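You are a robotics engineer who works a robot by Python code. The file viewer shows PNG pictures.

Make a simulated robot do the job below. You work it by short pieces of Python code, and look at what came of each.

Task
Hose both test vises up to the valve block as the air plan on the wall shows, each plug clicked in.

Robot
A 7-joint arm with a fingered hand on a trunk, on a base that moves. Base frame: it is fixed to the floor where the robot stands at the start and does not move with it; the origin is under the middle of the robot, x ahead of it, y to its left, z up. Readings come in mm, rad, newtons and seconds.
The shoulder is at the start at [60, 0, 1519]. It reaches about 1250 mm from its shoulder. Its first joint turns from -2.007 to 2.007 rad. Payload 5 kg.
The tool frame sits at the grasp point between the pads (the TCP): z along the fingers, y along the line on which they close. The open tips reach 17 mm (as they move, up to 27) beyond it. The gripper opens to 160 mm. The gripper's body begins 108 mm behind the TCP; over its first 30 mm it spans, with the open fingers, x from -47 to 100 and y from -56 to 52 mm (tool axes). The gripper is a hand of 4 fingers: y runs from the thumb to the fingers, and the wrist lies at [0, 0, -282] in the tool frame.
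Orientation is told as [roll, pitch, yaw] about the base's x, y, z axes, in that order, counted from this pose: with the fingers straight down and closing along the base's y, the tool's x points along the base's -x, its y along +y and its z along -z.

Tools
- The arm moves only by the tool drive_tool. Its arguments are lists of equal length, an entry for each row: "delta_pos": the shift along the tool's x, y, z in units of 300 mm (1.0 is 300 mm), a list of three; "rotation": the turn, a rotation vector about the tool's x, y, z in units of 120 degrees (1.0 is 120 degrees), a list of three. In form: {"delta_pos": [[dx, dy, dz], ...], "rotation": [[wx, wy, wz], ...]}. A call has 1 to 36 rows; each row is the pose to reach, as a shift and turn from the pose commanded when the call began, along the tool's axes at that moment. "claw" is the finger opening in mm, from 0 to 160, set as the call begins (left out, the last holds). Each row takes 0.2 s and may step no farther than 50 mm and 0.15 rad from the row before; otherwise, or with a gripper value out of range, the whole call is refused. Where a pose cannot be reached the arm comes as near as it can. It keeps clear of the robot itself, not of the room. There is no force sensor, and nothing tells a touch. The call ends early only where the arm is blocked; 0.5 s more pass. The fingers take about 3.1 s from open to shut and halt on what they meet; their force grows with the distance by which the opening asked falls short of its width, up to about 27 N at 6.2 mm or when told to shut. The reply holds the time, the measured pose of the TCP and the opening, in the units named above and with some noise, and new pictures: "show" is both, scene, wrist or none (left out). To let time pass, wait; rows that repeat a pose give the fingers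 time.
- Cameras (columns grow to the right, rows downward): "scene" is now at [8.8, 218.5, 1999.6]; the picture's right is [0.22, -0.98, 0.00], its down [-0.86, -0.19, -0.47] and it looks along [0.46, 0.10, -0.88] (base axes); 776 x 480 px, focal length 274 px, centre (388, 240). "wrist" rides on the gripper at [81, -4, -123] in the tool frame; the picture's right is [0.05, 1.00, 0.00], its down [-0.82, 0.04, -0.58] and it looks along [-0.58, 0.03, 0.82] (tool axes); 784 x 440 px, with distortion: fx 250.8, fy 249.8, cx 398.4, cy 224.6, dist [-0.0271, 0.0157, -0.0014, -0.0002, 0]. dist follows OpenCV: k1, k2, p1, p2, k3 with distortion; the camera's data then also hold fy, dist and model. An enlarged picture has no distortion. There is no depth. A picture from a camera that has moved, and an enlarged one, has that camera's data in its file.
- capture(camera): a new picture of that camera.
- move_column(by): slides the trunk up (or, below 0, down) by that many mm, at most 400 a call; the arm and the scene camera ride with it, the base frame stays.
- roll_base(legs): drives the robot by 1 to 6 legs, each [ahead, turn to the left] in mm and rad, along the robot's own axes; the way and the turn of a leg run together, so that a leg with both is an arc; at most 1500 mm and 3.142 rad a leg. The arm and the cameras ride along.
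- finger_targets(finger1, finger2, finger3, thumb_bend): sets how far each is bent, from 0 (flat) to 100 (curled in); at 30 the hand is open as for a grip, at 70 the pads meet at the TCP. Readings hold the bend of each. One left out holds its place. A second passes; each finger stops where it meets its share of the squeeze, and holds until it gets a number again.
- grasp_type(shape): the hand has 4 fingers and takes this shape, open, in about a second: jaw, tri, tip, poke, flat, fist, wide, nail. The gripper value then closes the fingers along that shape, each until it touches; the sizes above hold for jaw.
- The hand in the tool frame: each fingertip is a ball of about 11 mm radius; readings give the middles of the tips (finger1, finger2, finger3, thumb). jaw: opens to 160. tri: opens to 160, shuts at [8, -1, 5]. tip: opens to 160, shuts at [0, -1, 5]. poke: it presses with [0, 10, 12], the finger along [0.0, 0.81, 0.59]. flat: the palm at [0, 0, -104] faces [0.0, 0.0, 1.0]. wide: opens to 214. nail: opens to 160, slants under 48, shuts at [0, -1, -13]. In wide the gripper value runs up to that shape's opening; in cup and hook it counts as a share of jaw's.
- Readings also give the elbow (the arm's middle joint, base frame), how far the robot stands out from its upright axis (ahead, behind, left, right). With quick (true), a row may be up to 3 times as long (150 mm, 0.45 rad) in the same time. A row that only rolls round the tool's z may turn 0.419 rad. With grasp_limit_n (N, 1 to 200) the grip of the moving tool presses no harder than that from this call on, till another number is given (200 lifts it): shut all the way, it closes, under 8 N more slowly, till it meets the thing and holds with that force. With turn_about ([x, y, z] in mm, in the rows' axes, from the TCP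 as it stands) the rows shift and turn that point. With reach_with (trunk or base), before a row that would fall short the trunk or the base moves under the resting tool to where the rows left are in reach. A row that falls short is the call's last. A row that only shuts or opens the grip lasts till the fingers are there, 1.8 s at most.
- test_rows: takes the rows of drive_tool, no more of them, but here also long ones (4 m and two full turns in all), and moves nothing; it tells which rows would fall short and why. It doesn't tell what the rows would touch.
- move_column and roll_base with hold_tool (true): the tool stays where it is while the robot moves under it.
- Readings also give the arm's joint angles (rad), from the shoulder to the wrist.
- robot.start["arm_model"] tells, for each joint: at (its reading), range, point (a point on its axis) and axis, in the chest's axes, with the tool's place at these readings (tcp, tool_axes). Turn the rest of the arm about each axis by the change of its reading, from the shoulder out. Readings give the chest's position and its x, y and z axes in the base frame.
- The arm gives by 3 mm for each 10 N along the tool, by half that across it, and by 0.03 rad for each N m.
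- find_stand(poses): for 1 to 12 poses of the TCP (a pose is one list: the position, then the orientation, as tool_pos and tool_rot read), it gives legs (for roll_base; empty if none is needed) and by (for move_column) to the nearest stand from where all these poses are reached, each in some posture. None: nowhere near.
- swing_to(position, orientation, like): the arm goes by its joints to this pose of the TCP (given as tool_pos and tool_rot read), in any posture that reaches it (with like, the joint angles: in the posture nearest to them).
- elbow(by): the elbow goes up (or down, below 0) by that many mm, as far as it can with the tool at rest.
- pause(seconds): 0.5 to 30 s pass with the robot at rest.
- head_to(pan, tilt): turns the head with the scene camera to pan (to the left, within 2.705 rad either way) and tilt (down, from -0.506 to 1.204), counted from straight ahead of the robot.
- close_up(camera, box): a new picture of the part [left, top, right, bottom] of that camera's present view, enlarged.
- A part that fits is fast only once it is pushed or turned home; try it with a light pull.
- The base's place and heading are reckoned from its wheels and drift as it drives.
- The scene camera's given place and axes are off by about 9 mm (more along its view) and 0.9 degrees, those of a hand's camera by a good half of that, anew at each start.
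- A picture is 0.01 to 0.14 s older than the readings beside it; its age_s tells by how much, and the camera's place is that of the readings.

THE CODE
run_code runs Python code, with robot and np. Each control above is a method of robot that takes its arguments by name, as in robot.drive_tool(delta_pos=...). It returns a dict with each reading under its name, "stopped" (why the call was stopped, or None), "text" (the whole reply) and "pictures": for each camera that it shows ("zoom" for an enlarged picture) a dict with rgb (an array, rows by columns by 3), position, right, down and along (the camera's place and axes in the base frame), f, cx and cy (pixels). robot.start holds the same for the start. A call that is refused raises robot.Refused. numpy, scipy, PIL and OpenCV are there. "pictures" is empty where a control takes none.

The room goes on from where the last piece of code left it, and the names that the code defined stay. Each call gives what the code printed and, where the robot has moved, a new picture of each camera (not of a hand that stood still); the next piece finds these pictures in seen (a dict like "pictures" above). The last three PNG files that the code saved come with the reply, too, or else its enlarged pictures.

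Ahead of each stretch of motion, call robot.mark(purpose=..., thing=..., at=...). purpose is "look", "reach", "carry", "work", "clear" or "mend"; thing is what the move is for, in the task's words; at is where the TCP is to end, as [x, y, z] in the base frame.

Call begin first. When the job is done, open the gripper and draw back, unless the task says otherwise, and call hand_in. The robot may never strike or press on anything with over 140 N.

Request:
begin()

```text
The code runs in /workdir/runs/start0.
time_s: 0.0
tool_pos: [580.1, -189.4, 1192.1]
tool_rot: [-0.001, -0.003, 0.0]
opening: 159.9
shape: jaw
bend: [30.0, 30.0, 30.0, 30.0]
fingertips: [[30.0, 90.2, 7.1], [0.0, 90.7, 7.5], [-29.8, 89.8, 7.1], [0.2, -92.2, 4.8]]
joint angles: [0.428, 0.661, 0.094, 2.1, -0.15, 0.386, -1.784]
elbow: [372.9, -139.2, 1886.6]
trunk travel left (down, up): [-874.0, 116.0]
robot x, y, heading: [2.8, -0.7, -0.0]
stands out: [640.0, 310.0, 350.0, 350.0]
chest position: [0.9, -0.9, 1518.5]
chest axes: [[1.0, 0.0, -0.0001], [0.0, 1.0, 0.0], [0.0001, 0.0, 1.0]]
head pan, tilt: [0.22, 1.082]
at 0 s; pictures: scene, wrist
```

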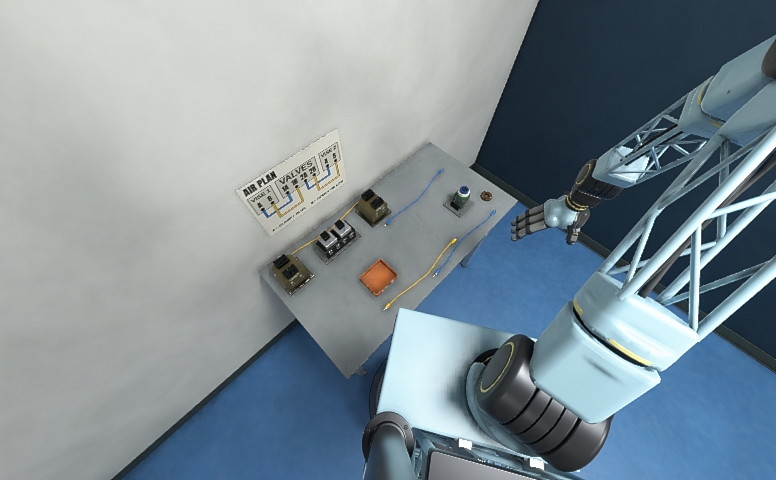

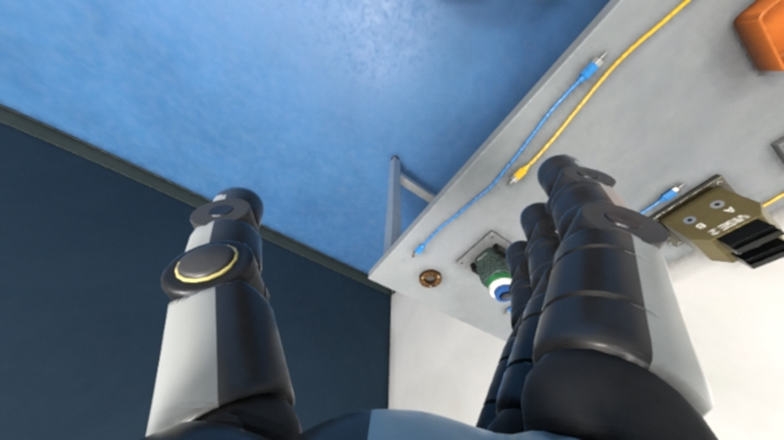

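```python
from PIL import Image
import json
print({k:(v if k!='pictures' else None) for k,v in robot.start.items() if k not in('text',)})
def save(p,name):
    Image.fromarray(p['rgb']).save(name)
r=robot.close_up(camera='scene',box=[225,115,365,245]); save(r['pictures']['zoom'],'plan.png'); print(r['text']); print({k:v for k,v in r['pictures']['zoom'].items() if k!='rgb'}, r['pictures']['zoom']['rgb'].shape)
r=robot.close_up(camera='scene',box=[255,175,405,305]); save(r['pictures']['zoom'],'z1.png')
r=robot.close_up(camera='scene',box=[355,140,535,320]); save(r['pictures']['zoom'],'z2.png')
```

```text
{'stopped': None, 'time_s': 0.0, 'tool_pos': [580.1, -189.4, 1192.1], 'tool_rot': [-0.001, -0.003, 0.0], 'opening': 159.9, 'shape': 'jaw', 'bend': [30.0, 30.0, 30.0, 30.0], 'fingertips': [[30.0, 90.2, 7.1], [0.0, 90.7, 7.5], [-29.8, 89.8, 7.1], [0.2, -92.2, 4.8]], 'joint angles': [0.428, 0.661, 0.094, 2.1, -0.15, 0.386, -1.784], 'elbow': [372.9, -139.2, 1886.6], 'trunk travel left (down, up)': [-874.0, 116.0], 'robot x, y, heading': [2.8, -0.7, -0.0], 'stands out': [640.0, 310.0, 350.0, 350.0], 'chest position': [0.9, -0.9, 1518.5], 'chest axes': [[1.0, 0.0, -0.0001], [0.0, 1.0, 0.0], [0.0001, 0.0, 1.0]], 'head pan, tilt': [0.22, 1.082], 'pictures': None, 'arm_model': {'at': [0.42726, 0.662, 0.09407, 2.09893, -0.15097, 0.38572, -1.78442], 'range': [[-1.95477, 1.95477], [-0.31416, 2.70526], [-2.56563, 2.56563], [0.03491, 2.56563], [-2.86234, 2.86234], [-2.00713, 2.00713], [-3.00197, 3.00197]], 'point': [[59.9, 0.0, -99.9], [59.9, 0.0, 0.1], [143.6, -38.1, 118.2], [371.7, -137.5, 367.4], [463.4, -163.9, 247.0], [579.0, -188.6, -43.2], [579.1, -188.5, -113.2]], 'axis': [[0.0001, 0.0, -1.0], [0.4145, 0.9101, 0.0], [0.5593, -0.2547, 0.7888], [0.3452, 0.9368, 0.0578], [0.3691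, -0.0789, -0.9261], [0.2115, 0.9774, 0.0011], [0.0015, 0.0008, -1.0]], 'slides': [False, False, False, False, False, False, False], 'tcp': [579.4, -188.4, -324.9], 'tool_axes': [[-1.0, -0.0005, -0.0015], [-0.0005, 1.0, 0.0007], [0.0015, 0.0008, -1.0]]}}
3.69 times; it has an f, cx and cy of its own
{'position': array([   8.8,  218.5, 1999.6]), 'right': array([ 0.2179, -0.976 ,  0.    ]), 'down': array([-0.8616, -0.1924, -0.4697]), 'along': array([ 0.4584,  0.1024, -0.8828]), 'f': 1010.4, 'cx': 731.4, 'cy': 461.5, 'age_s': 0.12} (480, 776, 3)
at 0 s; pictures: plan.png, z1.png, z2.png
```

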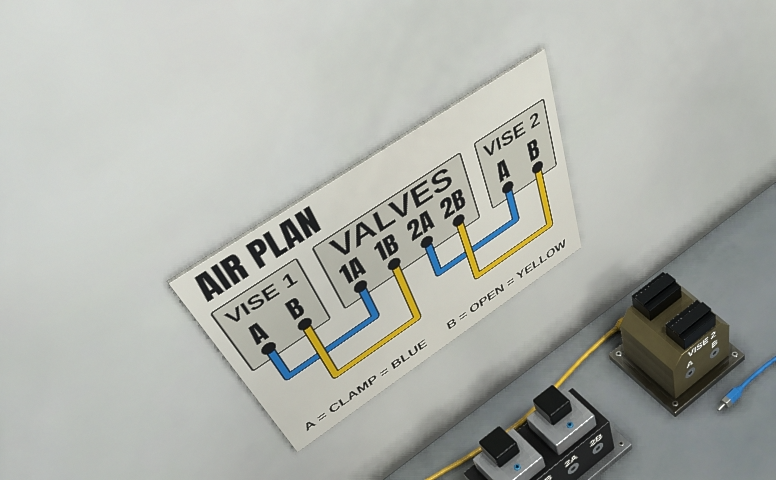

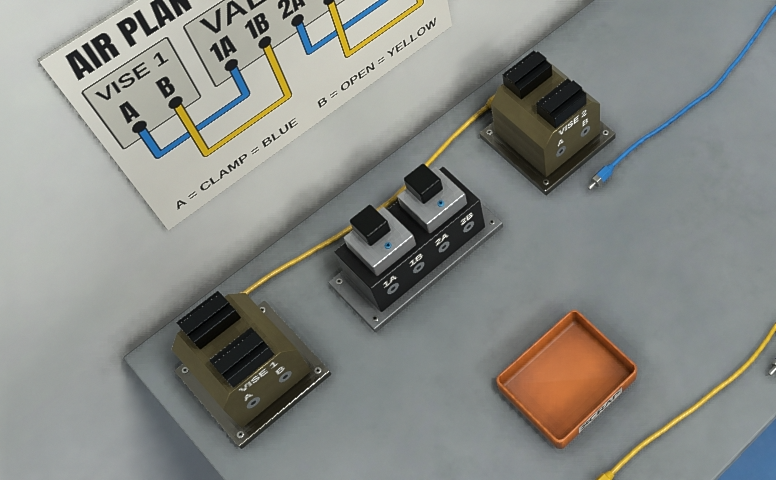

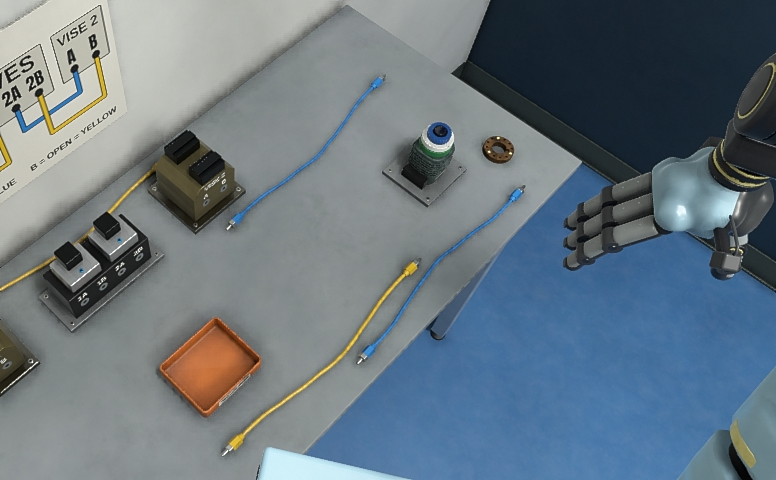

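```python
import cv2
def zoom(cam,box,name):
    r=robot.close_up(camera=cam,box=box); p=r['pictures']['zoom']; save(p,name); return p
Z={}
Z['a']=zoom('scene',[255,235,335,300],'a.png')
Z['b']=zoom('scene',[300,205,380,270],'b.png')
Z['c']=zoom('scene',[335,175,415,240],'c.png')
for k in Z: print({a:b for a,b in Z[k].items() if a!='rgb'})
```

```text
{'position': array([   8.8,  218.5, 1999.6]), 'right': array([ 0.2179, -0.976 ,  0.    ]), 'down': array([-0.8616, -0.1924, -0.4697]), 'along': array([ 0.4584,  0.1024, -0.8828]), 'f': 2020.7, 'cx': 1074.8, 'cy': 36.9, 'age_s': 0.12}
{'position': array([   8.8,  218.5, 1999.6]), 'right': array([ 0.2179, -0.976 ,  0.    ]), 'down': array([-0.8616, -0.1924, -0.4697]), 'along': array([ 0.4584,  0.1024, -0.8828]), 'f': 2020.7, 'cx': 742.5, 'cy': 258.5, 'age_s': 0.12}
{'position': array([   8.8,  218.5, 1999.6]), 'right': array([ 0.2179, -0.976 ,  0.    ]), 'down': array([-0.8616, -0.1924, -0.4697]), 'along': array([ 0.4584,  0.1024, -0.8828]), 'f': 2020.7, 'cx': 484.0, 'cy': 480.0, 'age_s': 0.12}
at 0 s; pictures: a.png, b.png, c.png
```

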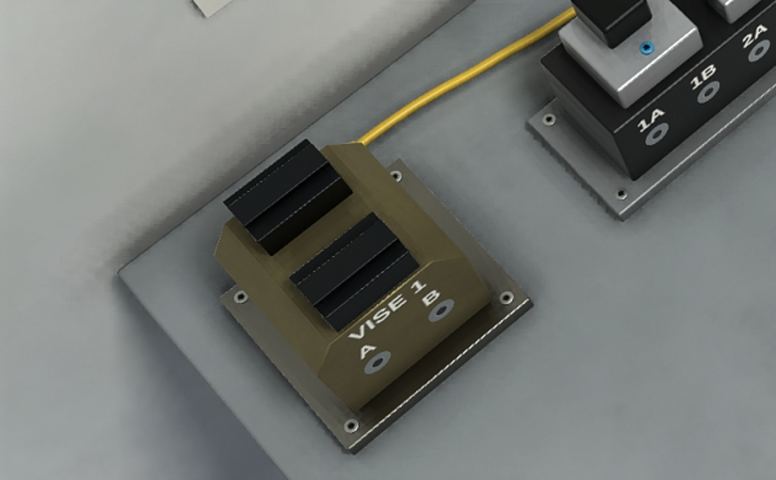

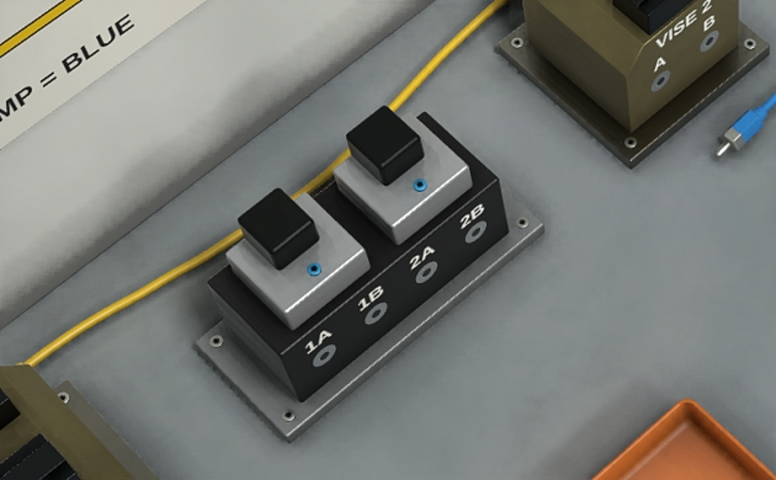

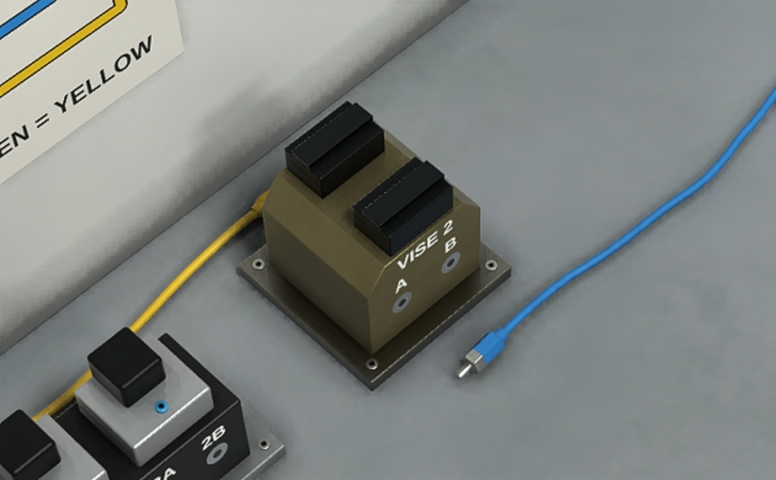

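```python
r=robot.capture(camera='wrist'); W0=r['pictures']['wrist']; print({a:b for a,b in W0.items() if a!='rgb'})
r=robot.capture(camera='scene'); S0=r['pictures']['scene']; print({a:b for a,b in S0.items() if a!='rgb'})
Z['w1']=zoom('wrist',[560,0,784,280],'w1.png')
Z['w2']=zoom('wrist',[360,140,560,320],'w2.png')
Z['d']=zoom('scene',[425,135,525,235],'d.png')
for k in ['w1','w2','d']: print({a:b for a,b in Z[k].items() if a!='rgb'},Z[k]['rgb'].shape)
```

```text
{'position': array([ 497.8, -193.5, 1315.4]), 'right': array([-0.0515,  0.9986,  0.0012]), 'down': array([0.8148, 0.0414, 0.5783]), 'along': array([ 0.5775,  0.0308, -0.8159]), 'f': 250.8, 'cx': 398.4, 'cy': 224.6, 'fy': 249.8, 'dist': array([-0.0271,  0.0157, -0.0014, -0.0002,  0.    ]), 'model': 'radial', 'age_s': 0.126}
{'position': array([   8.8,  218.5, 1999.6]), 'right': array([ 0.2179, -0.976 ,  0.    ]), 'down': array([-0.8616, -0.1924, -0.4697]), 'along': array([ 0.4584,  0.1024, -0.8828]), 'f': 273.6, 'cx': 388.0, 'cy': 240.0, 'age_s': 0.12}
{'position': array([ 497.8, -193.5, 1315.4]), 'right': array([-0.0515,  0.9986,  0.0012]), 'down': array([0.8148, 0.0414, 0.5783]), 'along': array([ 0.5775,  0.0308, -0.8159]), 'f': 392.6, 'cx': 150.8, 'cy': 354.7, 'age_s': 0.126} (443, 784, 3)
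{'position': array([ 497.8, -193.5, 1315.4]), 'right': array([-0.0515,  0.9986,  0.0012]), 'down': array([0.8148, 0.0414, 0.5783]), 'along': array([ 0.5775,  0.0308, -0.8159]), 'f': 608.8, 'cx': 240.3, 'cy': 207.5, 'age_s': 0.126} (443, 784, 3)
{'position': array([   8.8,  218.5, 1999.6]), 'right': array([ 0.2179, -0.976 ,  0.    ]), 'down': array([-0.8616, -0.1924, -0.4697]), 'along': array([ 0.4584,  0.1024, -0.8828]), 'f': 1313.5, 'cx': -29.6, 'cy': 504.0, 'age_s': 0.12} (480, 776, 3)
at 0 s; pictures: w1.png, w2.png, d.png
```

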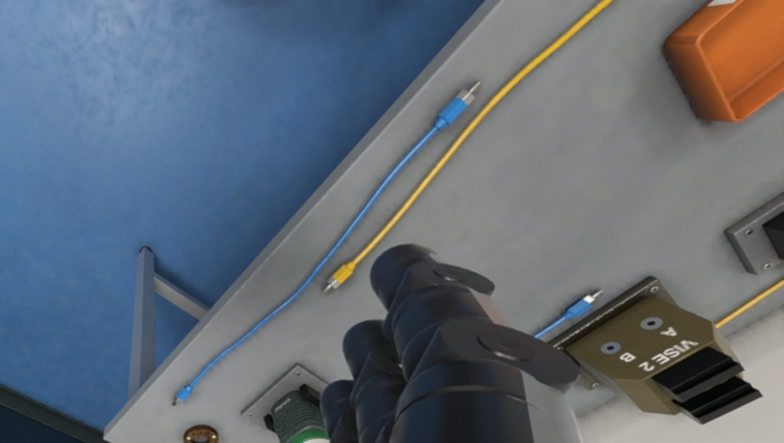

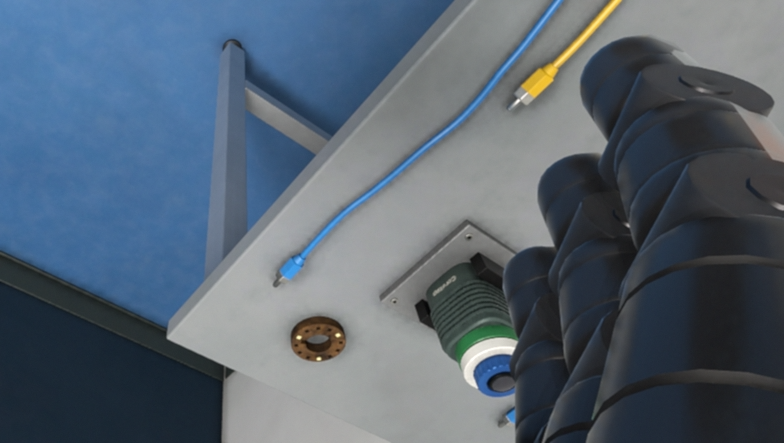

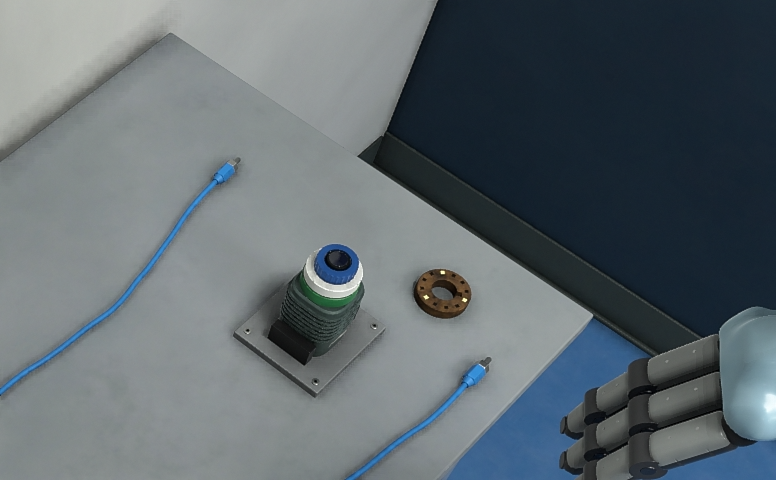

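```python
np.set_printoptions(precision=1,suppress=True,linewidth=160)
def ray(p,u,v):
    if 'dist' in p and p.get('dist') is not None:
        K=np.array([[p['f'],0,p['cx']],[0,p['fy'],p['cy']],[0,0,1]])
        xy=cv2.undistortPoints(np.array([[[u,v]]],float),K,np.array(p['dist']))[0,0]
    else:
        xy=[(u-p['cx'])/p['f'],(v-p['cy'])/p['f']]
    d=xy[0]*np.array(p['right'])+xy[1]*np.array(p['down'])+np.array(p['along'])
    return np.array(p['position'],float),d/np.linalg.norm(d)
def tri(*rays):
    A=np.zeros((3,3));b=np.zeros(3)
    for o,d in rays:
        M=np.eye(3)-np.outer(d,d);A+=M;b+=M@o
    x=np.linalg.solve(A,b)
    return x,[float(np.linalg.norm((np.eye(3)-np.outer(d,d))@(x-o))) for o,d in rays]
def onz(p,u,v,z):
    o,d=ray(p,u,v); return o+d*(z-o[2])/d[2]
def proj(p,X):
    X=np.atleast_2d(X)-p['position']
    c=np.stack([X@p['right'],X@p['down'],X@p['along']],1)
    if 'dist' in p and p.get('dist') is not None:
        K=np.array([[p['f'],0,p['cx']],[0,p['fy'],p['cy']],[0,0,1]])
        return cv2.projectPoints(c,np.zeros(3),np.zeros(3),K,np.array(p['dist']))[0][:,0]
    return c[:,:2]/c[:,2:]*p['f']+[p['cx'],p['cy']]
print('corner',tri(ray(Z['d'],593,316),ray(Z['w2'],168,337)))
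print('blue tip',tri(ray(Z['d'],490,359),ray(Z['w2'],275,286)))
print('plate hole',tri(ray(Z['d'],374,326),ray(Z['w2'],394,300)))
print('plate hole',tri(ray(Z['d'],315,381),ray(Z['w2'],468,237)))
print('v2A',tri(ray(Z['c'],402,302),ray(Z['w1'],652,324)))
print('v2B',tri(ray(Z['c'],450,262),ray(Z['w1'],611,348)))
print('blue tip2',tri(ray(Z['c'],460,376),ray(Z['w1'],602,291)))
print('v2 hole',tri(ray(Z['c'],372,365),ray(Z['w1'],655,289)))
```

```text
corner (array([ 942.1, -236.5,  899.1]), [7.999929404023613, 7.999929404023485])
blue tip (array([ 878.8, -137.9,  885.4]), [10.038488678089736, 10.038488678089806])
plate hole (array([900.5, -19.6, 876.6]), [9.161481869570213, 9.161481869570354])
plate hole (array([824.1,  34.3, 869.4]), [9.757644722091182, 9.757644722090932])
v2A (array([704.7, 427.5, 900.8]), [8.234962637227307, 8.234962637227499])
v2B (array([741.6, 403.8, 900.7]), [7.9779310046735725, 7.977931004673142])
blue tip2 (array([681.2, 384.2, 862.3]), [8.619139088472737, 8.61913908847241])
v2 hole (array([673.4, 441.7, 867.4]), [8.264149402227611, 8.264149402227874])
at 0 s; pictures: none, as the robot has not moved
```

```python
zt=862
for n,(u,v) in dict(FL=(346,378),BL=(259,272),BR=(430,142),FR=(517,200),blue1a=(385,226),blue1b=(443,169),blue2a=(433,276),blue2b=(495,210),yela=(383,310),yelb=(457,238),tray=(378,277),reg=(458,205),ring=(486,196)).items():
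    print(n,onz(S0,u,v,zt))
for n,k,u,v in [('BL','a',118,271),('v1 FL','a',351,426),('v1 FR','a',506,297),('v1 BL','a',240,297),('v1 BR','a',396,176),('vb FL','b',289,415),('vb FR','b',522,222),('vb BL','b',216,342),('v2 FL','c',372,365),('v2 FR','c',491,265),('v2 BL','c',258,264)]:
    print(n,onz(Z[k],u,v,zt+6))
for n,k,u,v in [('v1A','a',377,362),('v1B','a',441,310),('1A','b',324,356),('1B','b',376,313),('2A','b',426,272),('2B','b',476,232),('v2A','c',402,302),('v2B','c',450,262)]:
    print(n,onz(Z[k],u,v,901))
# top-down ortho
def ortho(p,z,x0,x1,y0,y1,res=1.0,R=np.eye(2),o=np.zeros(2)):
    xs=np.arange(x0,x1,res); ys=np.arange(y1,y0,-res)
    X,Y=np.meshgrid(xs,ys)
    P=np.stack([X.ravel(),Y.ravel()],1)@R.T+o
    uv=proj(p,np.c_[P,np.full(len(P),z)])
    return cv2.remap(p['rgb'],uv[:,0].reshape(X.shape).astype('f4'),uv[:,1].reshape(X.shape).astype('f4'),cv2.INTER_CUBIC)
Z['all']=zoom('scene',[250,135,530,385],'all.png')
Image.fromarray(ortho(Z['all'],zt,0,1400,-400,1000,1.4)).save('ortho.png')
```

```text
FL [ -1.  376.2 862. ]
BL [318.  873.7 862. ]
BR [1283.2  252.7  862. ]
FR [ 968.9 -242.1  862. ]
blue1a [671.3 381.4 862. ]
blue1b [1093.9  152.9  862. ]
blue2a [467.5 118.  862. ]
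blue2b [ 882.  -134.8  862. ]
yela [274.2 299.  862. ]
yelb [681.1  34.4 862. ]
tray [410.2 353.2 862. ]
reg [872.1  48.8 862. ]
ring [960.  -86.2 862. ]
BL [317.2 873.2 868. ]
v1 FL [258.1 701.  868. ]
v1 FR [352.1 641.2 868. ]
v1 BL [317.7 795.4 868. ]
v1 BR [411.8 734.2 868. ]
vb FL [430.8 595.9 868. ]
vb FR [591.5 493.4 868. ]
vb BL [467.9 655.9 868. ]
v2 FL [663.6 439.8 868. ]
v2 FR [757.2 380.9 868. ]
v2 BL [723.9 534.  868. ]
v1A [289.1 686.8 901. ]
v1B [326.5 662.6 901. ]
1A [459.8 576.7 901. ]
1B [494.2 554.9 901. ]
2A [527.8 533.5 901. ]
2B [561.4 511.3 901. ]
v2A [694.9 426.  901. ]
v2B [731.9 402.8 901. ]
at 0 s; pictures: all.png, ortho.png
```

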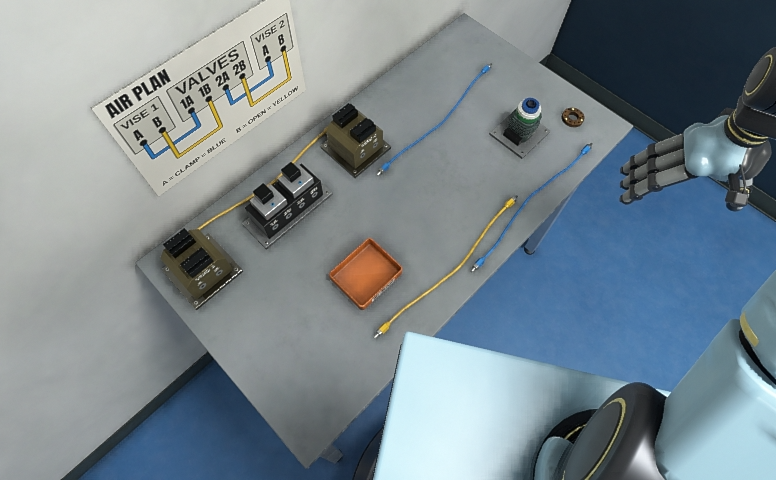

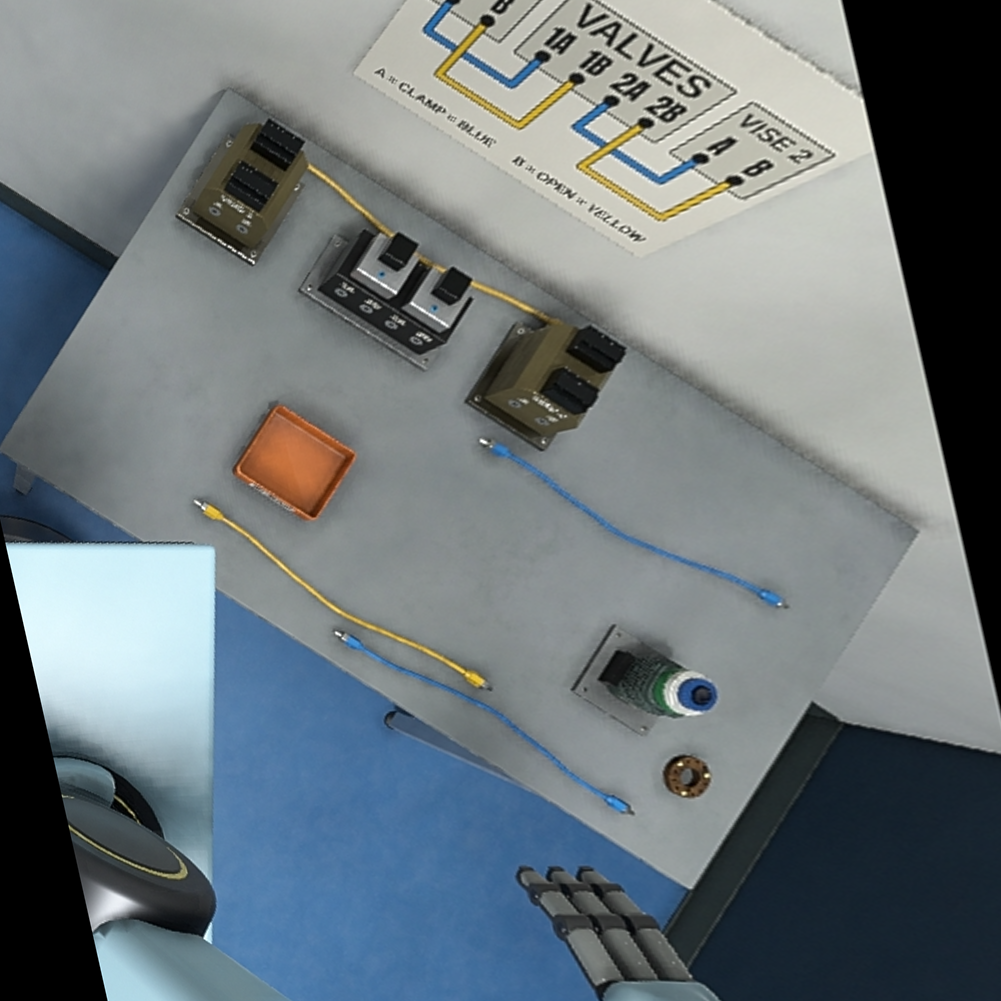

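```python
th=np.arctan2(-242.1-376.2,968.9+1); print(np.degrees(th))
eU=np.array([np.cos(th),np.sin(th),0]); eV=np.array([-np.sin(th),np.cos(th),0]); eZ=np.array([0,0,1.])
RT=np.stack([eU,eV,eZ],1)
def T(X): return np.asarray(X)@RT
def B(P): return np.asarray(P,float)@RT.T
Z['e']=zoom('scene',[365,280,425,320],'e.png')
Z['f']=zoom('wrist',[570,40,630,95],'f.png')
Z['g']=zoom('scene',[180,280,380,440],'g.png')
for uv in [(110,480),(297,322),(470,165)]: print(T(onz(S0,*uv,0)))
```

```text
-32.51703807383316
[-1553.8   963.3     0. ]
[-287.6  931.5    0. ]
[1785.  965.    0.]
at 0 s; pictures: e.png, f.png, g.png
```

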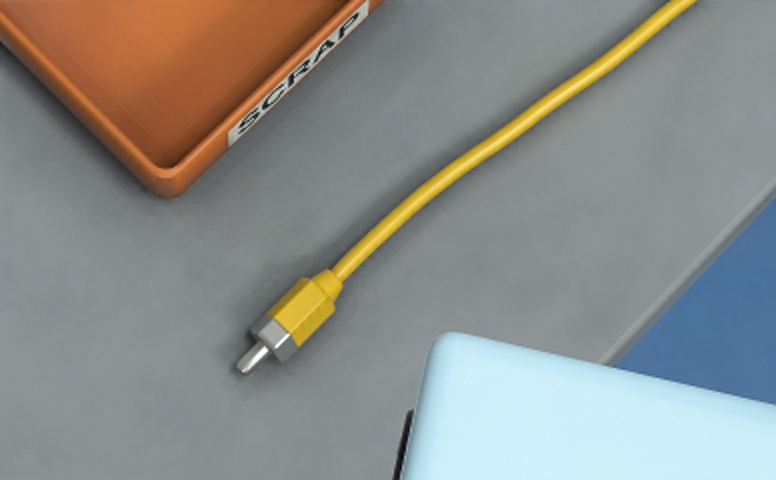

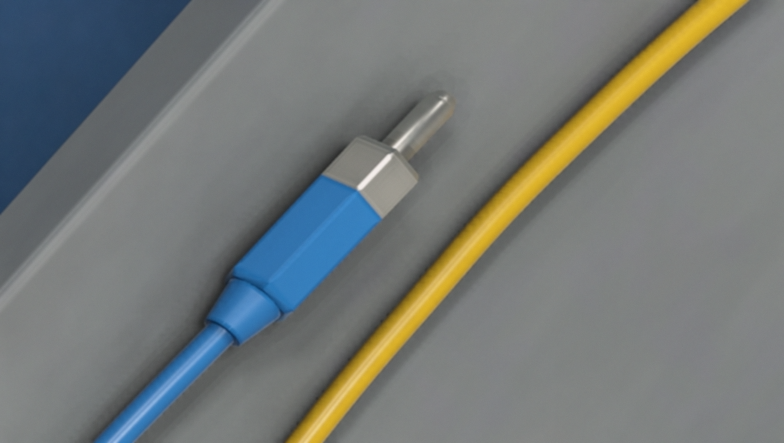

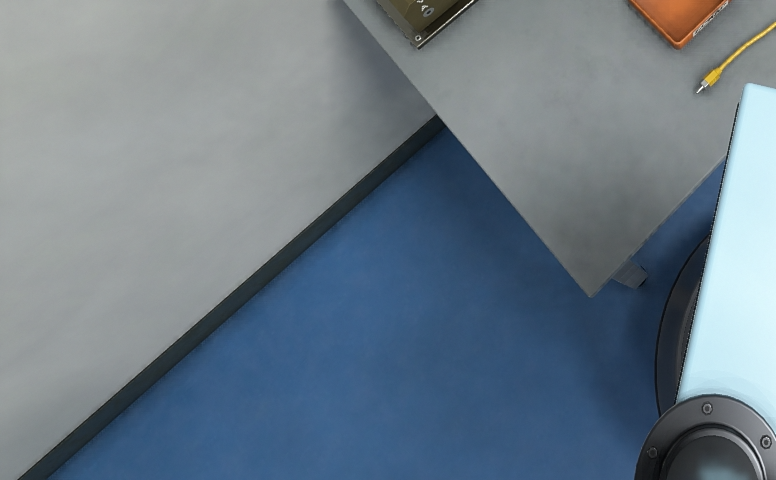

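```python
p=Z['e']
for n,(u,v) in dict(tip=(241,370),stem0=(264,347),nutend=(288,328),bodyend=(322,290),cone=(337,275),L=(270,314),R=(298,346)).items(): print(n,T(onz(p,u,v,zt+7)))
p=Z['f']
for n,(u,v) in dict(tip=(446,94),stem0=(392,156),bodyend=(257,297),cone=(222,333),L=(322,174),R=(381,218),sl=(410,113),sr=(432,133),hl=(150,382),hr=(168,398)).items(): print(n,T(onz(p,u,v,zt+7)))
Z['h']=zoom('scene',[310,235,366,270],'h.png')
Z['i']=zoom('wrist',[672,185,736,235],'i.png')
Z['j']=zoom('scene',[400,200,505,290],'j.png')
```

```text
tip [ 66.3 396.6 869. ]
stem0 [ 77.4 396.6 869. ]
nutend [ 87.8 395.4 869. ]
bodyend [105.5 396.5 869. ]
cone [112.9 396.5 869. ]
L [ 86.8 403.3 869. ]
R [ 85.9 388.6 869. ]
tip [347.9 357.2 869. ]
stem0 [358.8 358.2 869. ]
bodyend [386.2 358.8 869. ]
cone [393.6 358.9 869. ]
L [368.  350.3 869. ]
R [365.3 366.  869. ]
sl [353.3 354.6 869. ]
sr [352.6 360.9 869. ]
hl [406.7 355.1 869. ]
hr [406.2 360.5 869. ]
at 0 s; pictures: h.png, i.png, j.png
```

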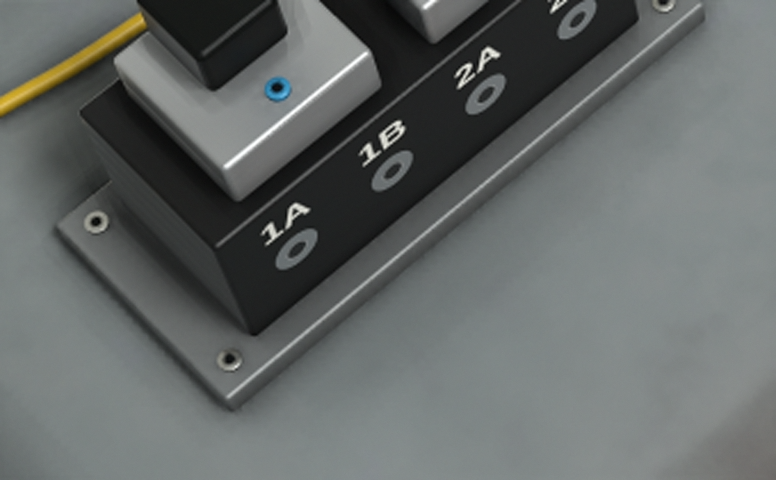

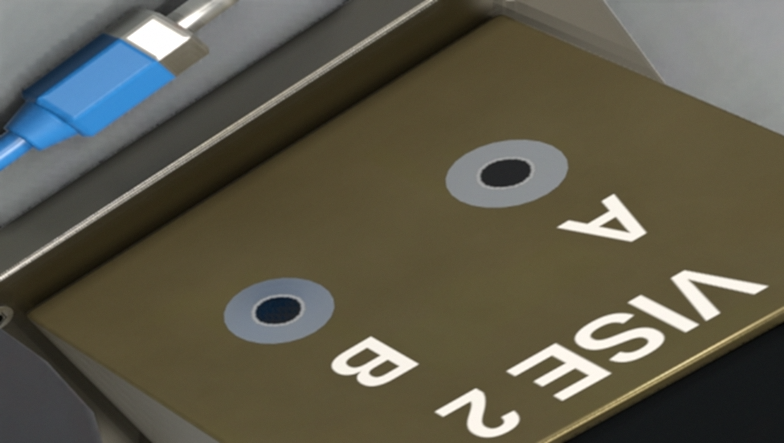

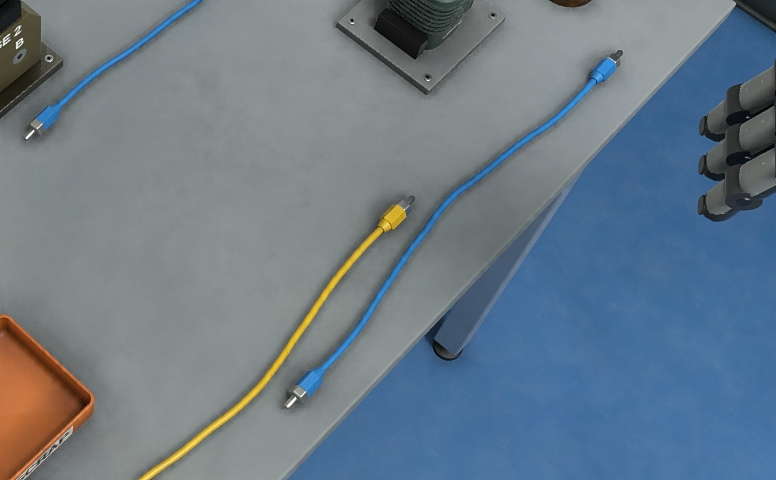

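```python
from scipy.spatial.transform import Rotation as Rot
from scipy.optimize import least_squares
AM=robot.start['arm_model']
q0=np.array(AM['at']); PT=np.array(AM['point']); AX=np.array(AM['axis']); RNG=np.array(AM['range'])
AX=AX/np.linalg.norm(AX,axis=1)[:,None]
R0=np.diag([-1.,1,-1])
def rpy2R(r): return Rot.from_euler('xyz',r).as_matrix()@R0
def R2rpy(R): return Rot.from_matrix(R@R0.T).as_euler('xyz')
def fk(q,full=False):
    R=np.eye(3);t=np.zeros(3);pts=[]
    for i in range(7):
        pts.append(R@PT[i]+t)
        Ri=Rot.from_rotvec(AX[i]*(q[i]-q0[i])).as_matrix()
        t=t+R@(PT[i]-Ri@PT[i]); R=R@Ri
    p=R@np.array(AM['tcp'])+t; Rt=R@np.array(AM['tool_axes']).T
    return (p,Rt,pts) if full else (p,Rt)
def toolR(psi,tilt=0,roll=0):
    # psi: heading of plug tip (tool -x) in table frame, deg from +V ccw ; tilt: hand leans back (deg)
    return Rot.from_euler('z',th+np.pi/2+np.radians(psi)).as_matrix()@Rot.from_euler('y',-np.radians(tilt)).as_matrix()@Rot.from_euler('x',np.radians(roll)).as_matrix()@R0
def ik(P,R,qi,chest=np.array([0.9,-0.9,1518.5]),head=0):
    Rc=Rot.from_euler('z',head).as_matrix()
    def f(q):
        p,Rt=fk(q); p=Rc@p+chest; Rt=Rc@Rt
        return np.r_[(p-P),300*Rot.from_matrix(Rt@R.T).as_rotvec(),0.3*q[2],0.05*(q-qi)]
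    s=least_squares(f,np.clip(qi,RNG[:,0]+.06,RNG[:,1]-.06),bounds=(RNG[:,0]+.05,RNG[:,1]-.05))
    return s.x,np.linalg.norm(s.fun[:6])
np.set_printoptions(precision=2)
state=dict(robot.start)
def rows_for(poses,ref=None):
    P0,Rr=ref if ref is not None else (np.array(state['tool_pos']),rpy2R(state['tool_rot']))
    return dict(delta_pos=[list(map(float,Rr.T@(P-P0)/300)) for P,R in poses],rotation=[list(map(float,Rot.from_matrix(Rr.T@R).as_rotvec()/np.radians(120))) for P,R in poses])
tests=dict(b1=([385,682,870],90),b2=([372,358,870],90),y1=([92,396,870],90),y1r=([530,396,870],-90),v1A=([-125,715,901],0),p2A=([158,715,901],0),v2B=([400,715,901],0),rearL=([-80,875,870],90),rearR=([360,875,870],-90),b1r=([815,716,870],-90),b2r=([790,360,870],-90))
for n,(P,psi) in tests.items():
    q,e=ik(B(P),toolR(psi),q0); print(n,q,round(e,1),fk(q,True)[2][3])
P1=B([385,682,1000]); Pc=np.array(state['tool_pos'])
print(robot.test_rows(**rows_for([((Pc+P1)/2,toolR(15)),(P1,toolR(90)),(B([385,682,870]),toolR(90)),(B([158,715,901]),toolR(0))]))['text'])
```

```text
b1 [-0.18  1.51  0.55  1.3  -1.07  0.64 -2.95] 0.0 [547.92 113.16  -8.41]
b2 [-0.44  1.32 -0.2   2.02 -0.82 -0.27 -2.95] 0.0 [510.44 202.    85.2 ]
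y1 [-0.62  1.36  0.22  2.19 -2.63  0.45 -0.8 ] 0.0 [457.4  298.18  64.27]
y1r [-0.11  1.32 -0.03  1.68  0.21  0.14 -1.11] 0.0 [551.19  52.42  83.27]
v1A [-1.25  1.33  0.02  1.43 -0.04  0.38 -1.29] 0.0 [217.34 469.51  76.36]
p2A [-0.83  1.32  0.03  1.48 -0.07  0.35 -1.67] 0.0 [392.39 365.58  82.79]
v2B [-0.51  1.4   0.03  1.22 -0.06  0.52 -2.  ] 0.0 [494.05 246.61  41.78]
rearL [-1.14  1.63  0.06  0.72 -0.09  0.79 -2.95] 0.0 [266.45 450.54 -73.3 ]
rearR [-0.69  1.88 -0.36  0.18  0.39  1.08 -0.39] 4.5 [ 428.18  281.58 -189.96]
b1r [-0.16  1.85  0.01  0.18 -0.01  0.91 -0.84] 95.5 [ 521.41   76.04 -179.52]
b2r [ 0.15  1.53 -0.    0.98  0.    0.63 -1.15] 0.0 [554.99 -74.03 -20.78]
every row is in reach
fingertips at the last pose, as now bent (base frame): [[424.0, 543.0, 897.0], [440.0, 568.0, 897.0], [456.0, 593.0, 897.0], [594.0, 470.0, 900.0]]
at 0 s; pictures: scene, wrist
```

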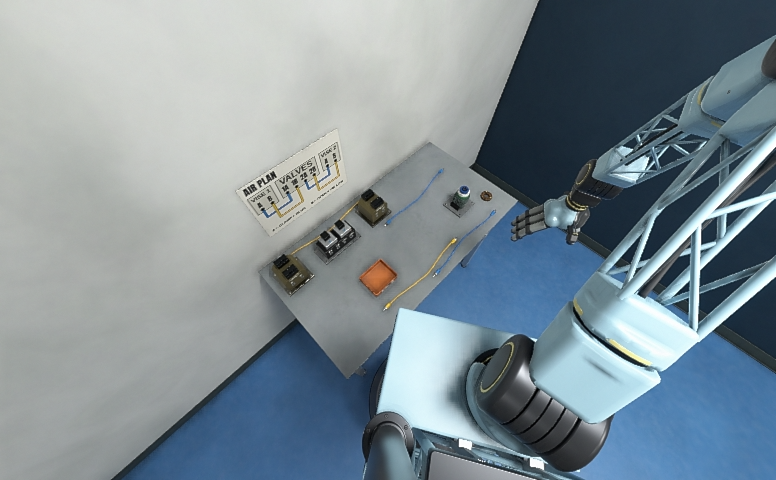

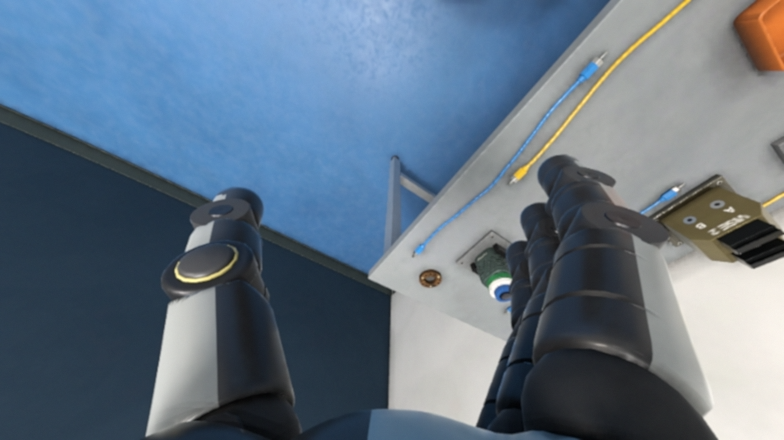

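```python
def upd(r):
    for k,v in r.items():
        if k not in('pictures',): state[k]=v
    return r
robot.mark(purpose='reach',thing='blue hose plug',at=[float(x) for x in B([385,682,870])])
r=upd(robot.grasp_type(shape='nail')); print(r['text'])
Z['k']=zoom('scene',[495,175,605,255],'k.png')
```

```text
time_s: 0.9
tool_pos: [580.1, -189.4, 1192.1]
tool_rot: [0.001, -0.003, 0.0]
opening: 159.9
shape: nail
bend: [4.0, 30.0, 4.0, 25.0]
fingertips: [[29.7, 123.4, -14.3], [0.0, 90.7, 7.5], [-30.2, 123.0, -14.0], [-0.2, -93.3, 4.3]]
joint angles: [0.428, 0.661, 0.094, 2.1, -0.15, 0.386, -1.785]
elbow: [372.9, -139.2, 1886.6]
trunk travel left (down, up): [-874.0, 116.0]
robot x, y, heading: [2.8, -0.7, -0.0]
stands out: [640.0, 310.0, 350.0, 350.0]
chest position: [0.9, -0.9, 1518.4]
chest axes: [[1.0, 0.0, -0.0001], [0.0, 1.0, 0.0], [0.0001, 0.0, 1.0]]
head pan, tilt: [0.22, 1.082]
at 1 s; pictures: scene, wrist, k.png
```

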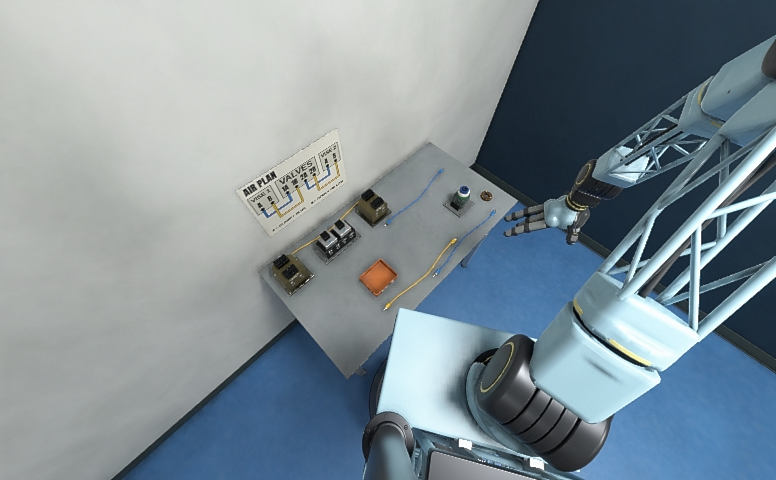

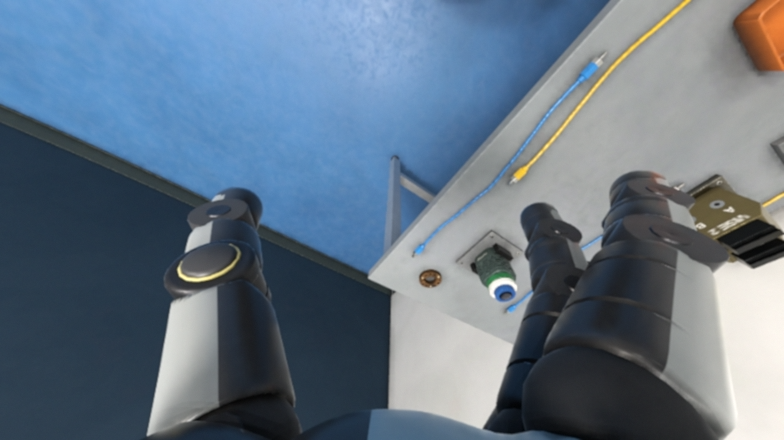

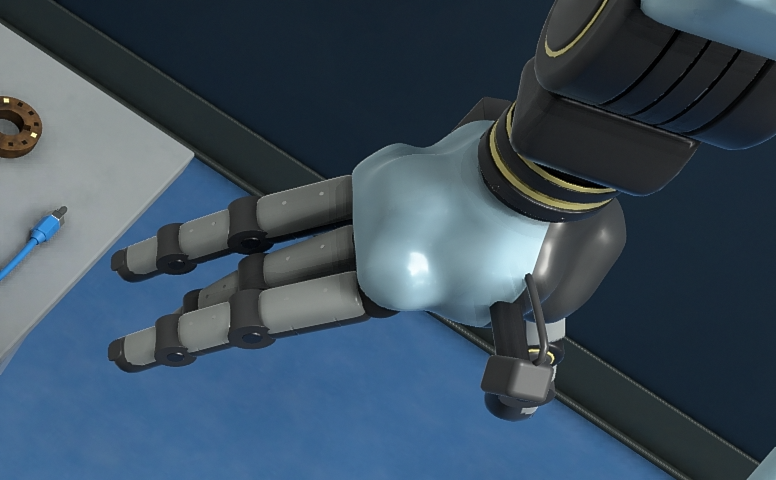

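```python
from scipy.spatial.transform import Slerp
from scipy.interpolate import PchipInterpolator, CubicSpline
def meas(): return np.array(state['tool_pos'],float),rpy2R(state['tool_rot'])
cmd=[np.array([580.1,-189.4,1192.1]),rpy2R([0,-0.003,0])]
def angles(R):
    # inverse of toolR
    M=Rot.from_euler('z',-(th+np.pi/2)).as_matrix()@R@R0.T
    z,y,x=Rot.from_matrix(M).as_euler('ZYX',degrees=True); return np.array([z,-y,x])
def plan(wps,vmax=42,wmax=0.13,start=None,nmin=2,vend=None):
    """wps: list of (Ptable,(psi,tilt,roll)); smooth spline, eased"""
    P0,Rr=start if start is not None else cmd
    K=np.array([np.r_[T(P0),angles(Rr)]]+[np.r_[p,a] for p,a in wps],float)
    seg=np.maximum(np.linalg.norm(np.diff(K[:,:3],axis=0),axis=1)/vmax,np.radians(np.linalg.norm(np.diff(K[:,3:],axis=0),axis=1))/wmax)
    s=np.r_[0,np.cumsum(np.maximum(seg,1e-3))]
    f=PchipInterpolator(s,K) if len(K)>2 else (lambda t: K[0]+np.outer(t/s[-1],K[1]-K[0]))
    ss=np.linspace(0,s[-1],600); D=f(ss)
    c=np.r_[0,np.cumsum(np.maximum(np.linalg.norm(np.diff(D[:,:3],axis=0),axis=1)/vmax,np.radians(np.linalg.norm(np.diff(D[:,3:],axis=0),axis=1))/wmax)+1e-9)]
    L=c[-1]
    n=max(nmin,int(np.ceil(L))) 
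    while True:
        k=np.arange(n); w=np.minimum(1,np.minimum((k+1)/2.5,(n-k)/3.0))
        if L/w.sum()<=1.0 or (w.max()*L/w.sum()<=1.0): break
        n+=1
    t=np.cumsum(w)/w.sum()*L
    D=f(np.interp(t,c,ss))
    return [(B(d[:3]),toolR(*d[3:])) for d in D]
def show():
    P,R=meas(); print('t',state['time_s'],'TCP',T(P),'ang',angles(R),'cmd',T(cmd[0]),'open',state['opening'],'stopped',state.get('stopped'),'\n q',state['joint angles'],'tips',state['fingertips'],'chest',state['chest position'])
def run(poses,**kw):
    r=None
    while poses:
        ch,poses=poses[:36],poses[36:]
        r=upd(robot.drive_tool(**rows_for(ch,cmd),**kw))
        cmd[0],cmd[1]=ch[-1]
        if r['stopped'] or np.linalg.norm(meas()[0]-cmd[0])>8:
            print('!!',r['text']); break
    show(); return r
def test(poses): 
    print(len(poses),robot.test_rows(**rows_for(poses[:36],cmd))['text'])
print(T(cmd[0]),angles(cmd[1]))
ps=plan([([330,380,1080],(25,0,0)),([110,396,975],(90,0,0))])
test(ps+plan([([92,396,870],(90,0,0))],start=ps[-1]))
```

```text
[ 590.97  152.12 1192.1 ] [-57.48   0.17   0.  ]
26 every row is in reach
fingertips at the last pose, as now bent (base frame): [[248.0, 166.0, 886.0], [241.0, 210.0, 865.0], [198.0, 198.0, 886.0], [339.0, 364.0, 868.0]]
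at 1 s; pictures: scene, wrist
```

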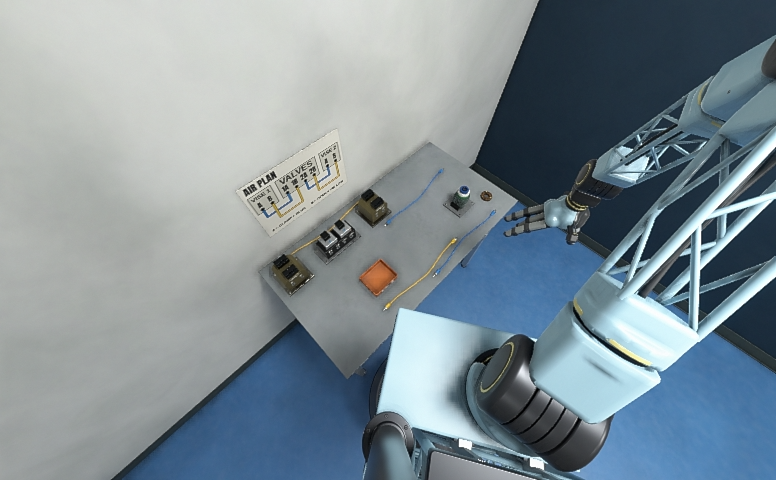

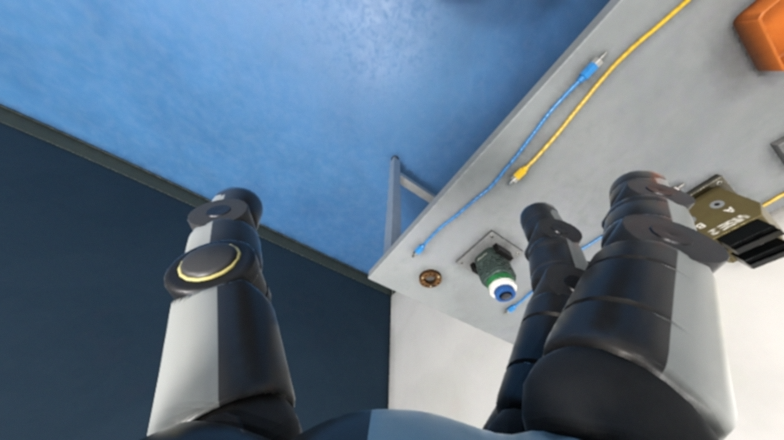

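```python
import time,pickle
SN={}
def mosaic(cam='wrist',F=1000.,nx=5,ny=5,region=None):
    Wd,Ht=(784,440) if cam=='wrist' else (776,480)
    base=robot.capture(camera=cam); b=base['pictures'][cam]
    x0,y0,x1,y1=region if region else (0,0,Wd,Ht)
    k=F/b['f']; bw,bh=Wd/k,Ht/k
    nx=int(np.ceil((x1-x0-bw)/(bw*0.88)))+1; ny=int(np.ceil((y1-y0-bh)/(bh*0.85)))+1
    cx,cy=(b['cx']-x0)*k,(b['cy']-y0)*k
    out=np.zeros((int((y1-y0)*k),int((x1-x0)*k),3),np.uint8)
    for yy in np.linspace(y0,max(y0,y1-bh),max(ny,1)):
        for xx in np.linspace(x0,max(x0,x1-bw),max(nx,1)):
            p=robot.close_up(camera=cam,box=[float(xx),float(yy),float(min(Wd,xx+bw)),float(min(Ht,yy+bh))])['pictures']['zoom']
            s=F/p['f']; M=np.array([[s,0,cx-s*p['cx']],[0,s,cy-s*p['cy']]])
            im=cv2.warpAffine(p['rgb'],M,out.shape[1::-1],flags=cv2.INTER_LINEAR)
            m=np.zeros(p['rgb'].shape[:2],np.uint8); m[2:-2,2:-2]=1
            m=cv2.warpAffine(m,M,out.shape[1::-1],flags=cv2.INTER_NEAREST)>0
            out[m]=im[m]
    P,R=meas()
    return dict(rgb=out,position=b['position'],right=b['right'],down=b['down'],along=b['along'],f=F,cx=cx,cy=cy,P=P,R=R,tips=np.array(state['fingertips']),q=np.array(state['joint angles']),base=b)
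def view(p,name,box=None,w=1400):
    im=p['rgb'] if box is None else p['rgb'][box[1]:box[3],box[0]:box[2]]
    s=w/im.shape[1]; Image.fromarray(cv2.resize(im,None,fx=s,fy=s,interpolation=cv2.INTER_AREA if s<1 else cv2.INTER_CUBIC)).save(name); return s
t0=time.time()
SN['s0']=mosaic('scene',1400.,region=(250,130,530,385)); SN['w0']=mosaic('wrist',1000.,region=(350,0,784,340)); print(time.time()-t0)
robot.mark(purpose='reach',thing='yellow hose plug',at=[float(x) for x in B([92,396,870])])
run(plan([([290,400,1070],(15,0,0))]),claw=26)
SN['w1']=mosaic(); print(view(SN['w1'],'w1.png',w=1568),time.time()-t0)
```

```text
23.77632999420166
t 3.9 TCP [ 289.08  400.59 1073.6 ] ang [15.17  0.11  0.23] cmd [ 290.  400. 1070.] open 27.0 stopped None 
 q [-0.435, 0.852, -0.009, 2.309, -0.55, -0.019, -1.862] tips [[29.7, 123.4, -14.3], [-0.1, 21.1, -13.9], [-30.2, 123.0, -14.0], [-0.4, -27.8, -14.1]] chest [0.8, -0.8, 1518.5]
0.50176 63.72283864021301
at 4 s; pictures: scene, wrist, w1.png
```

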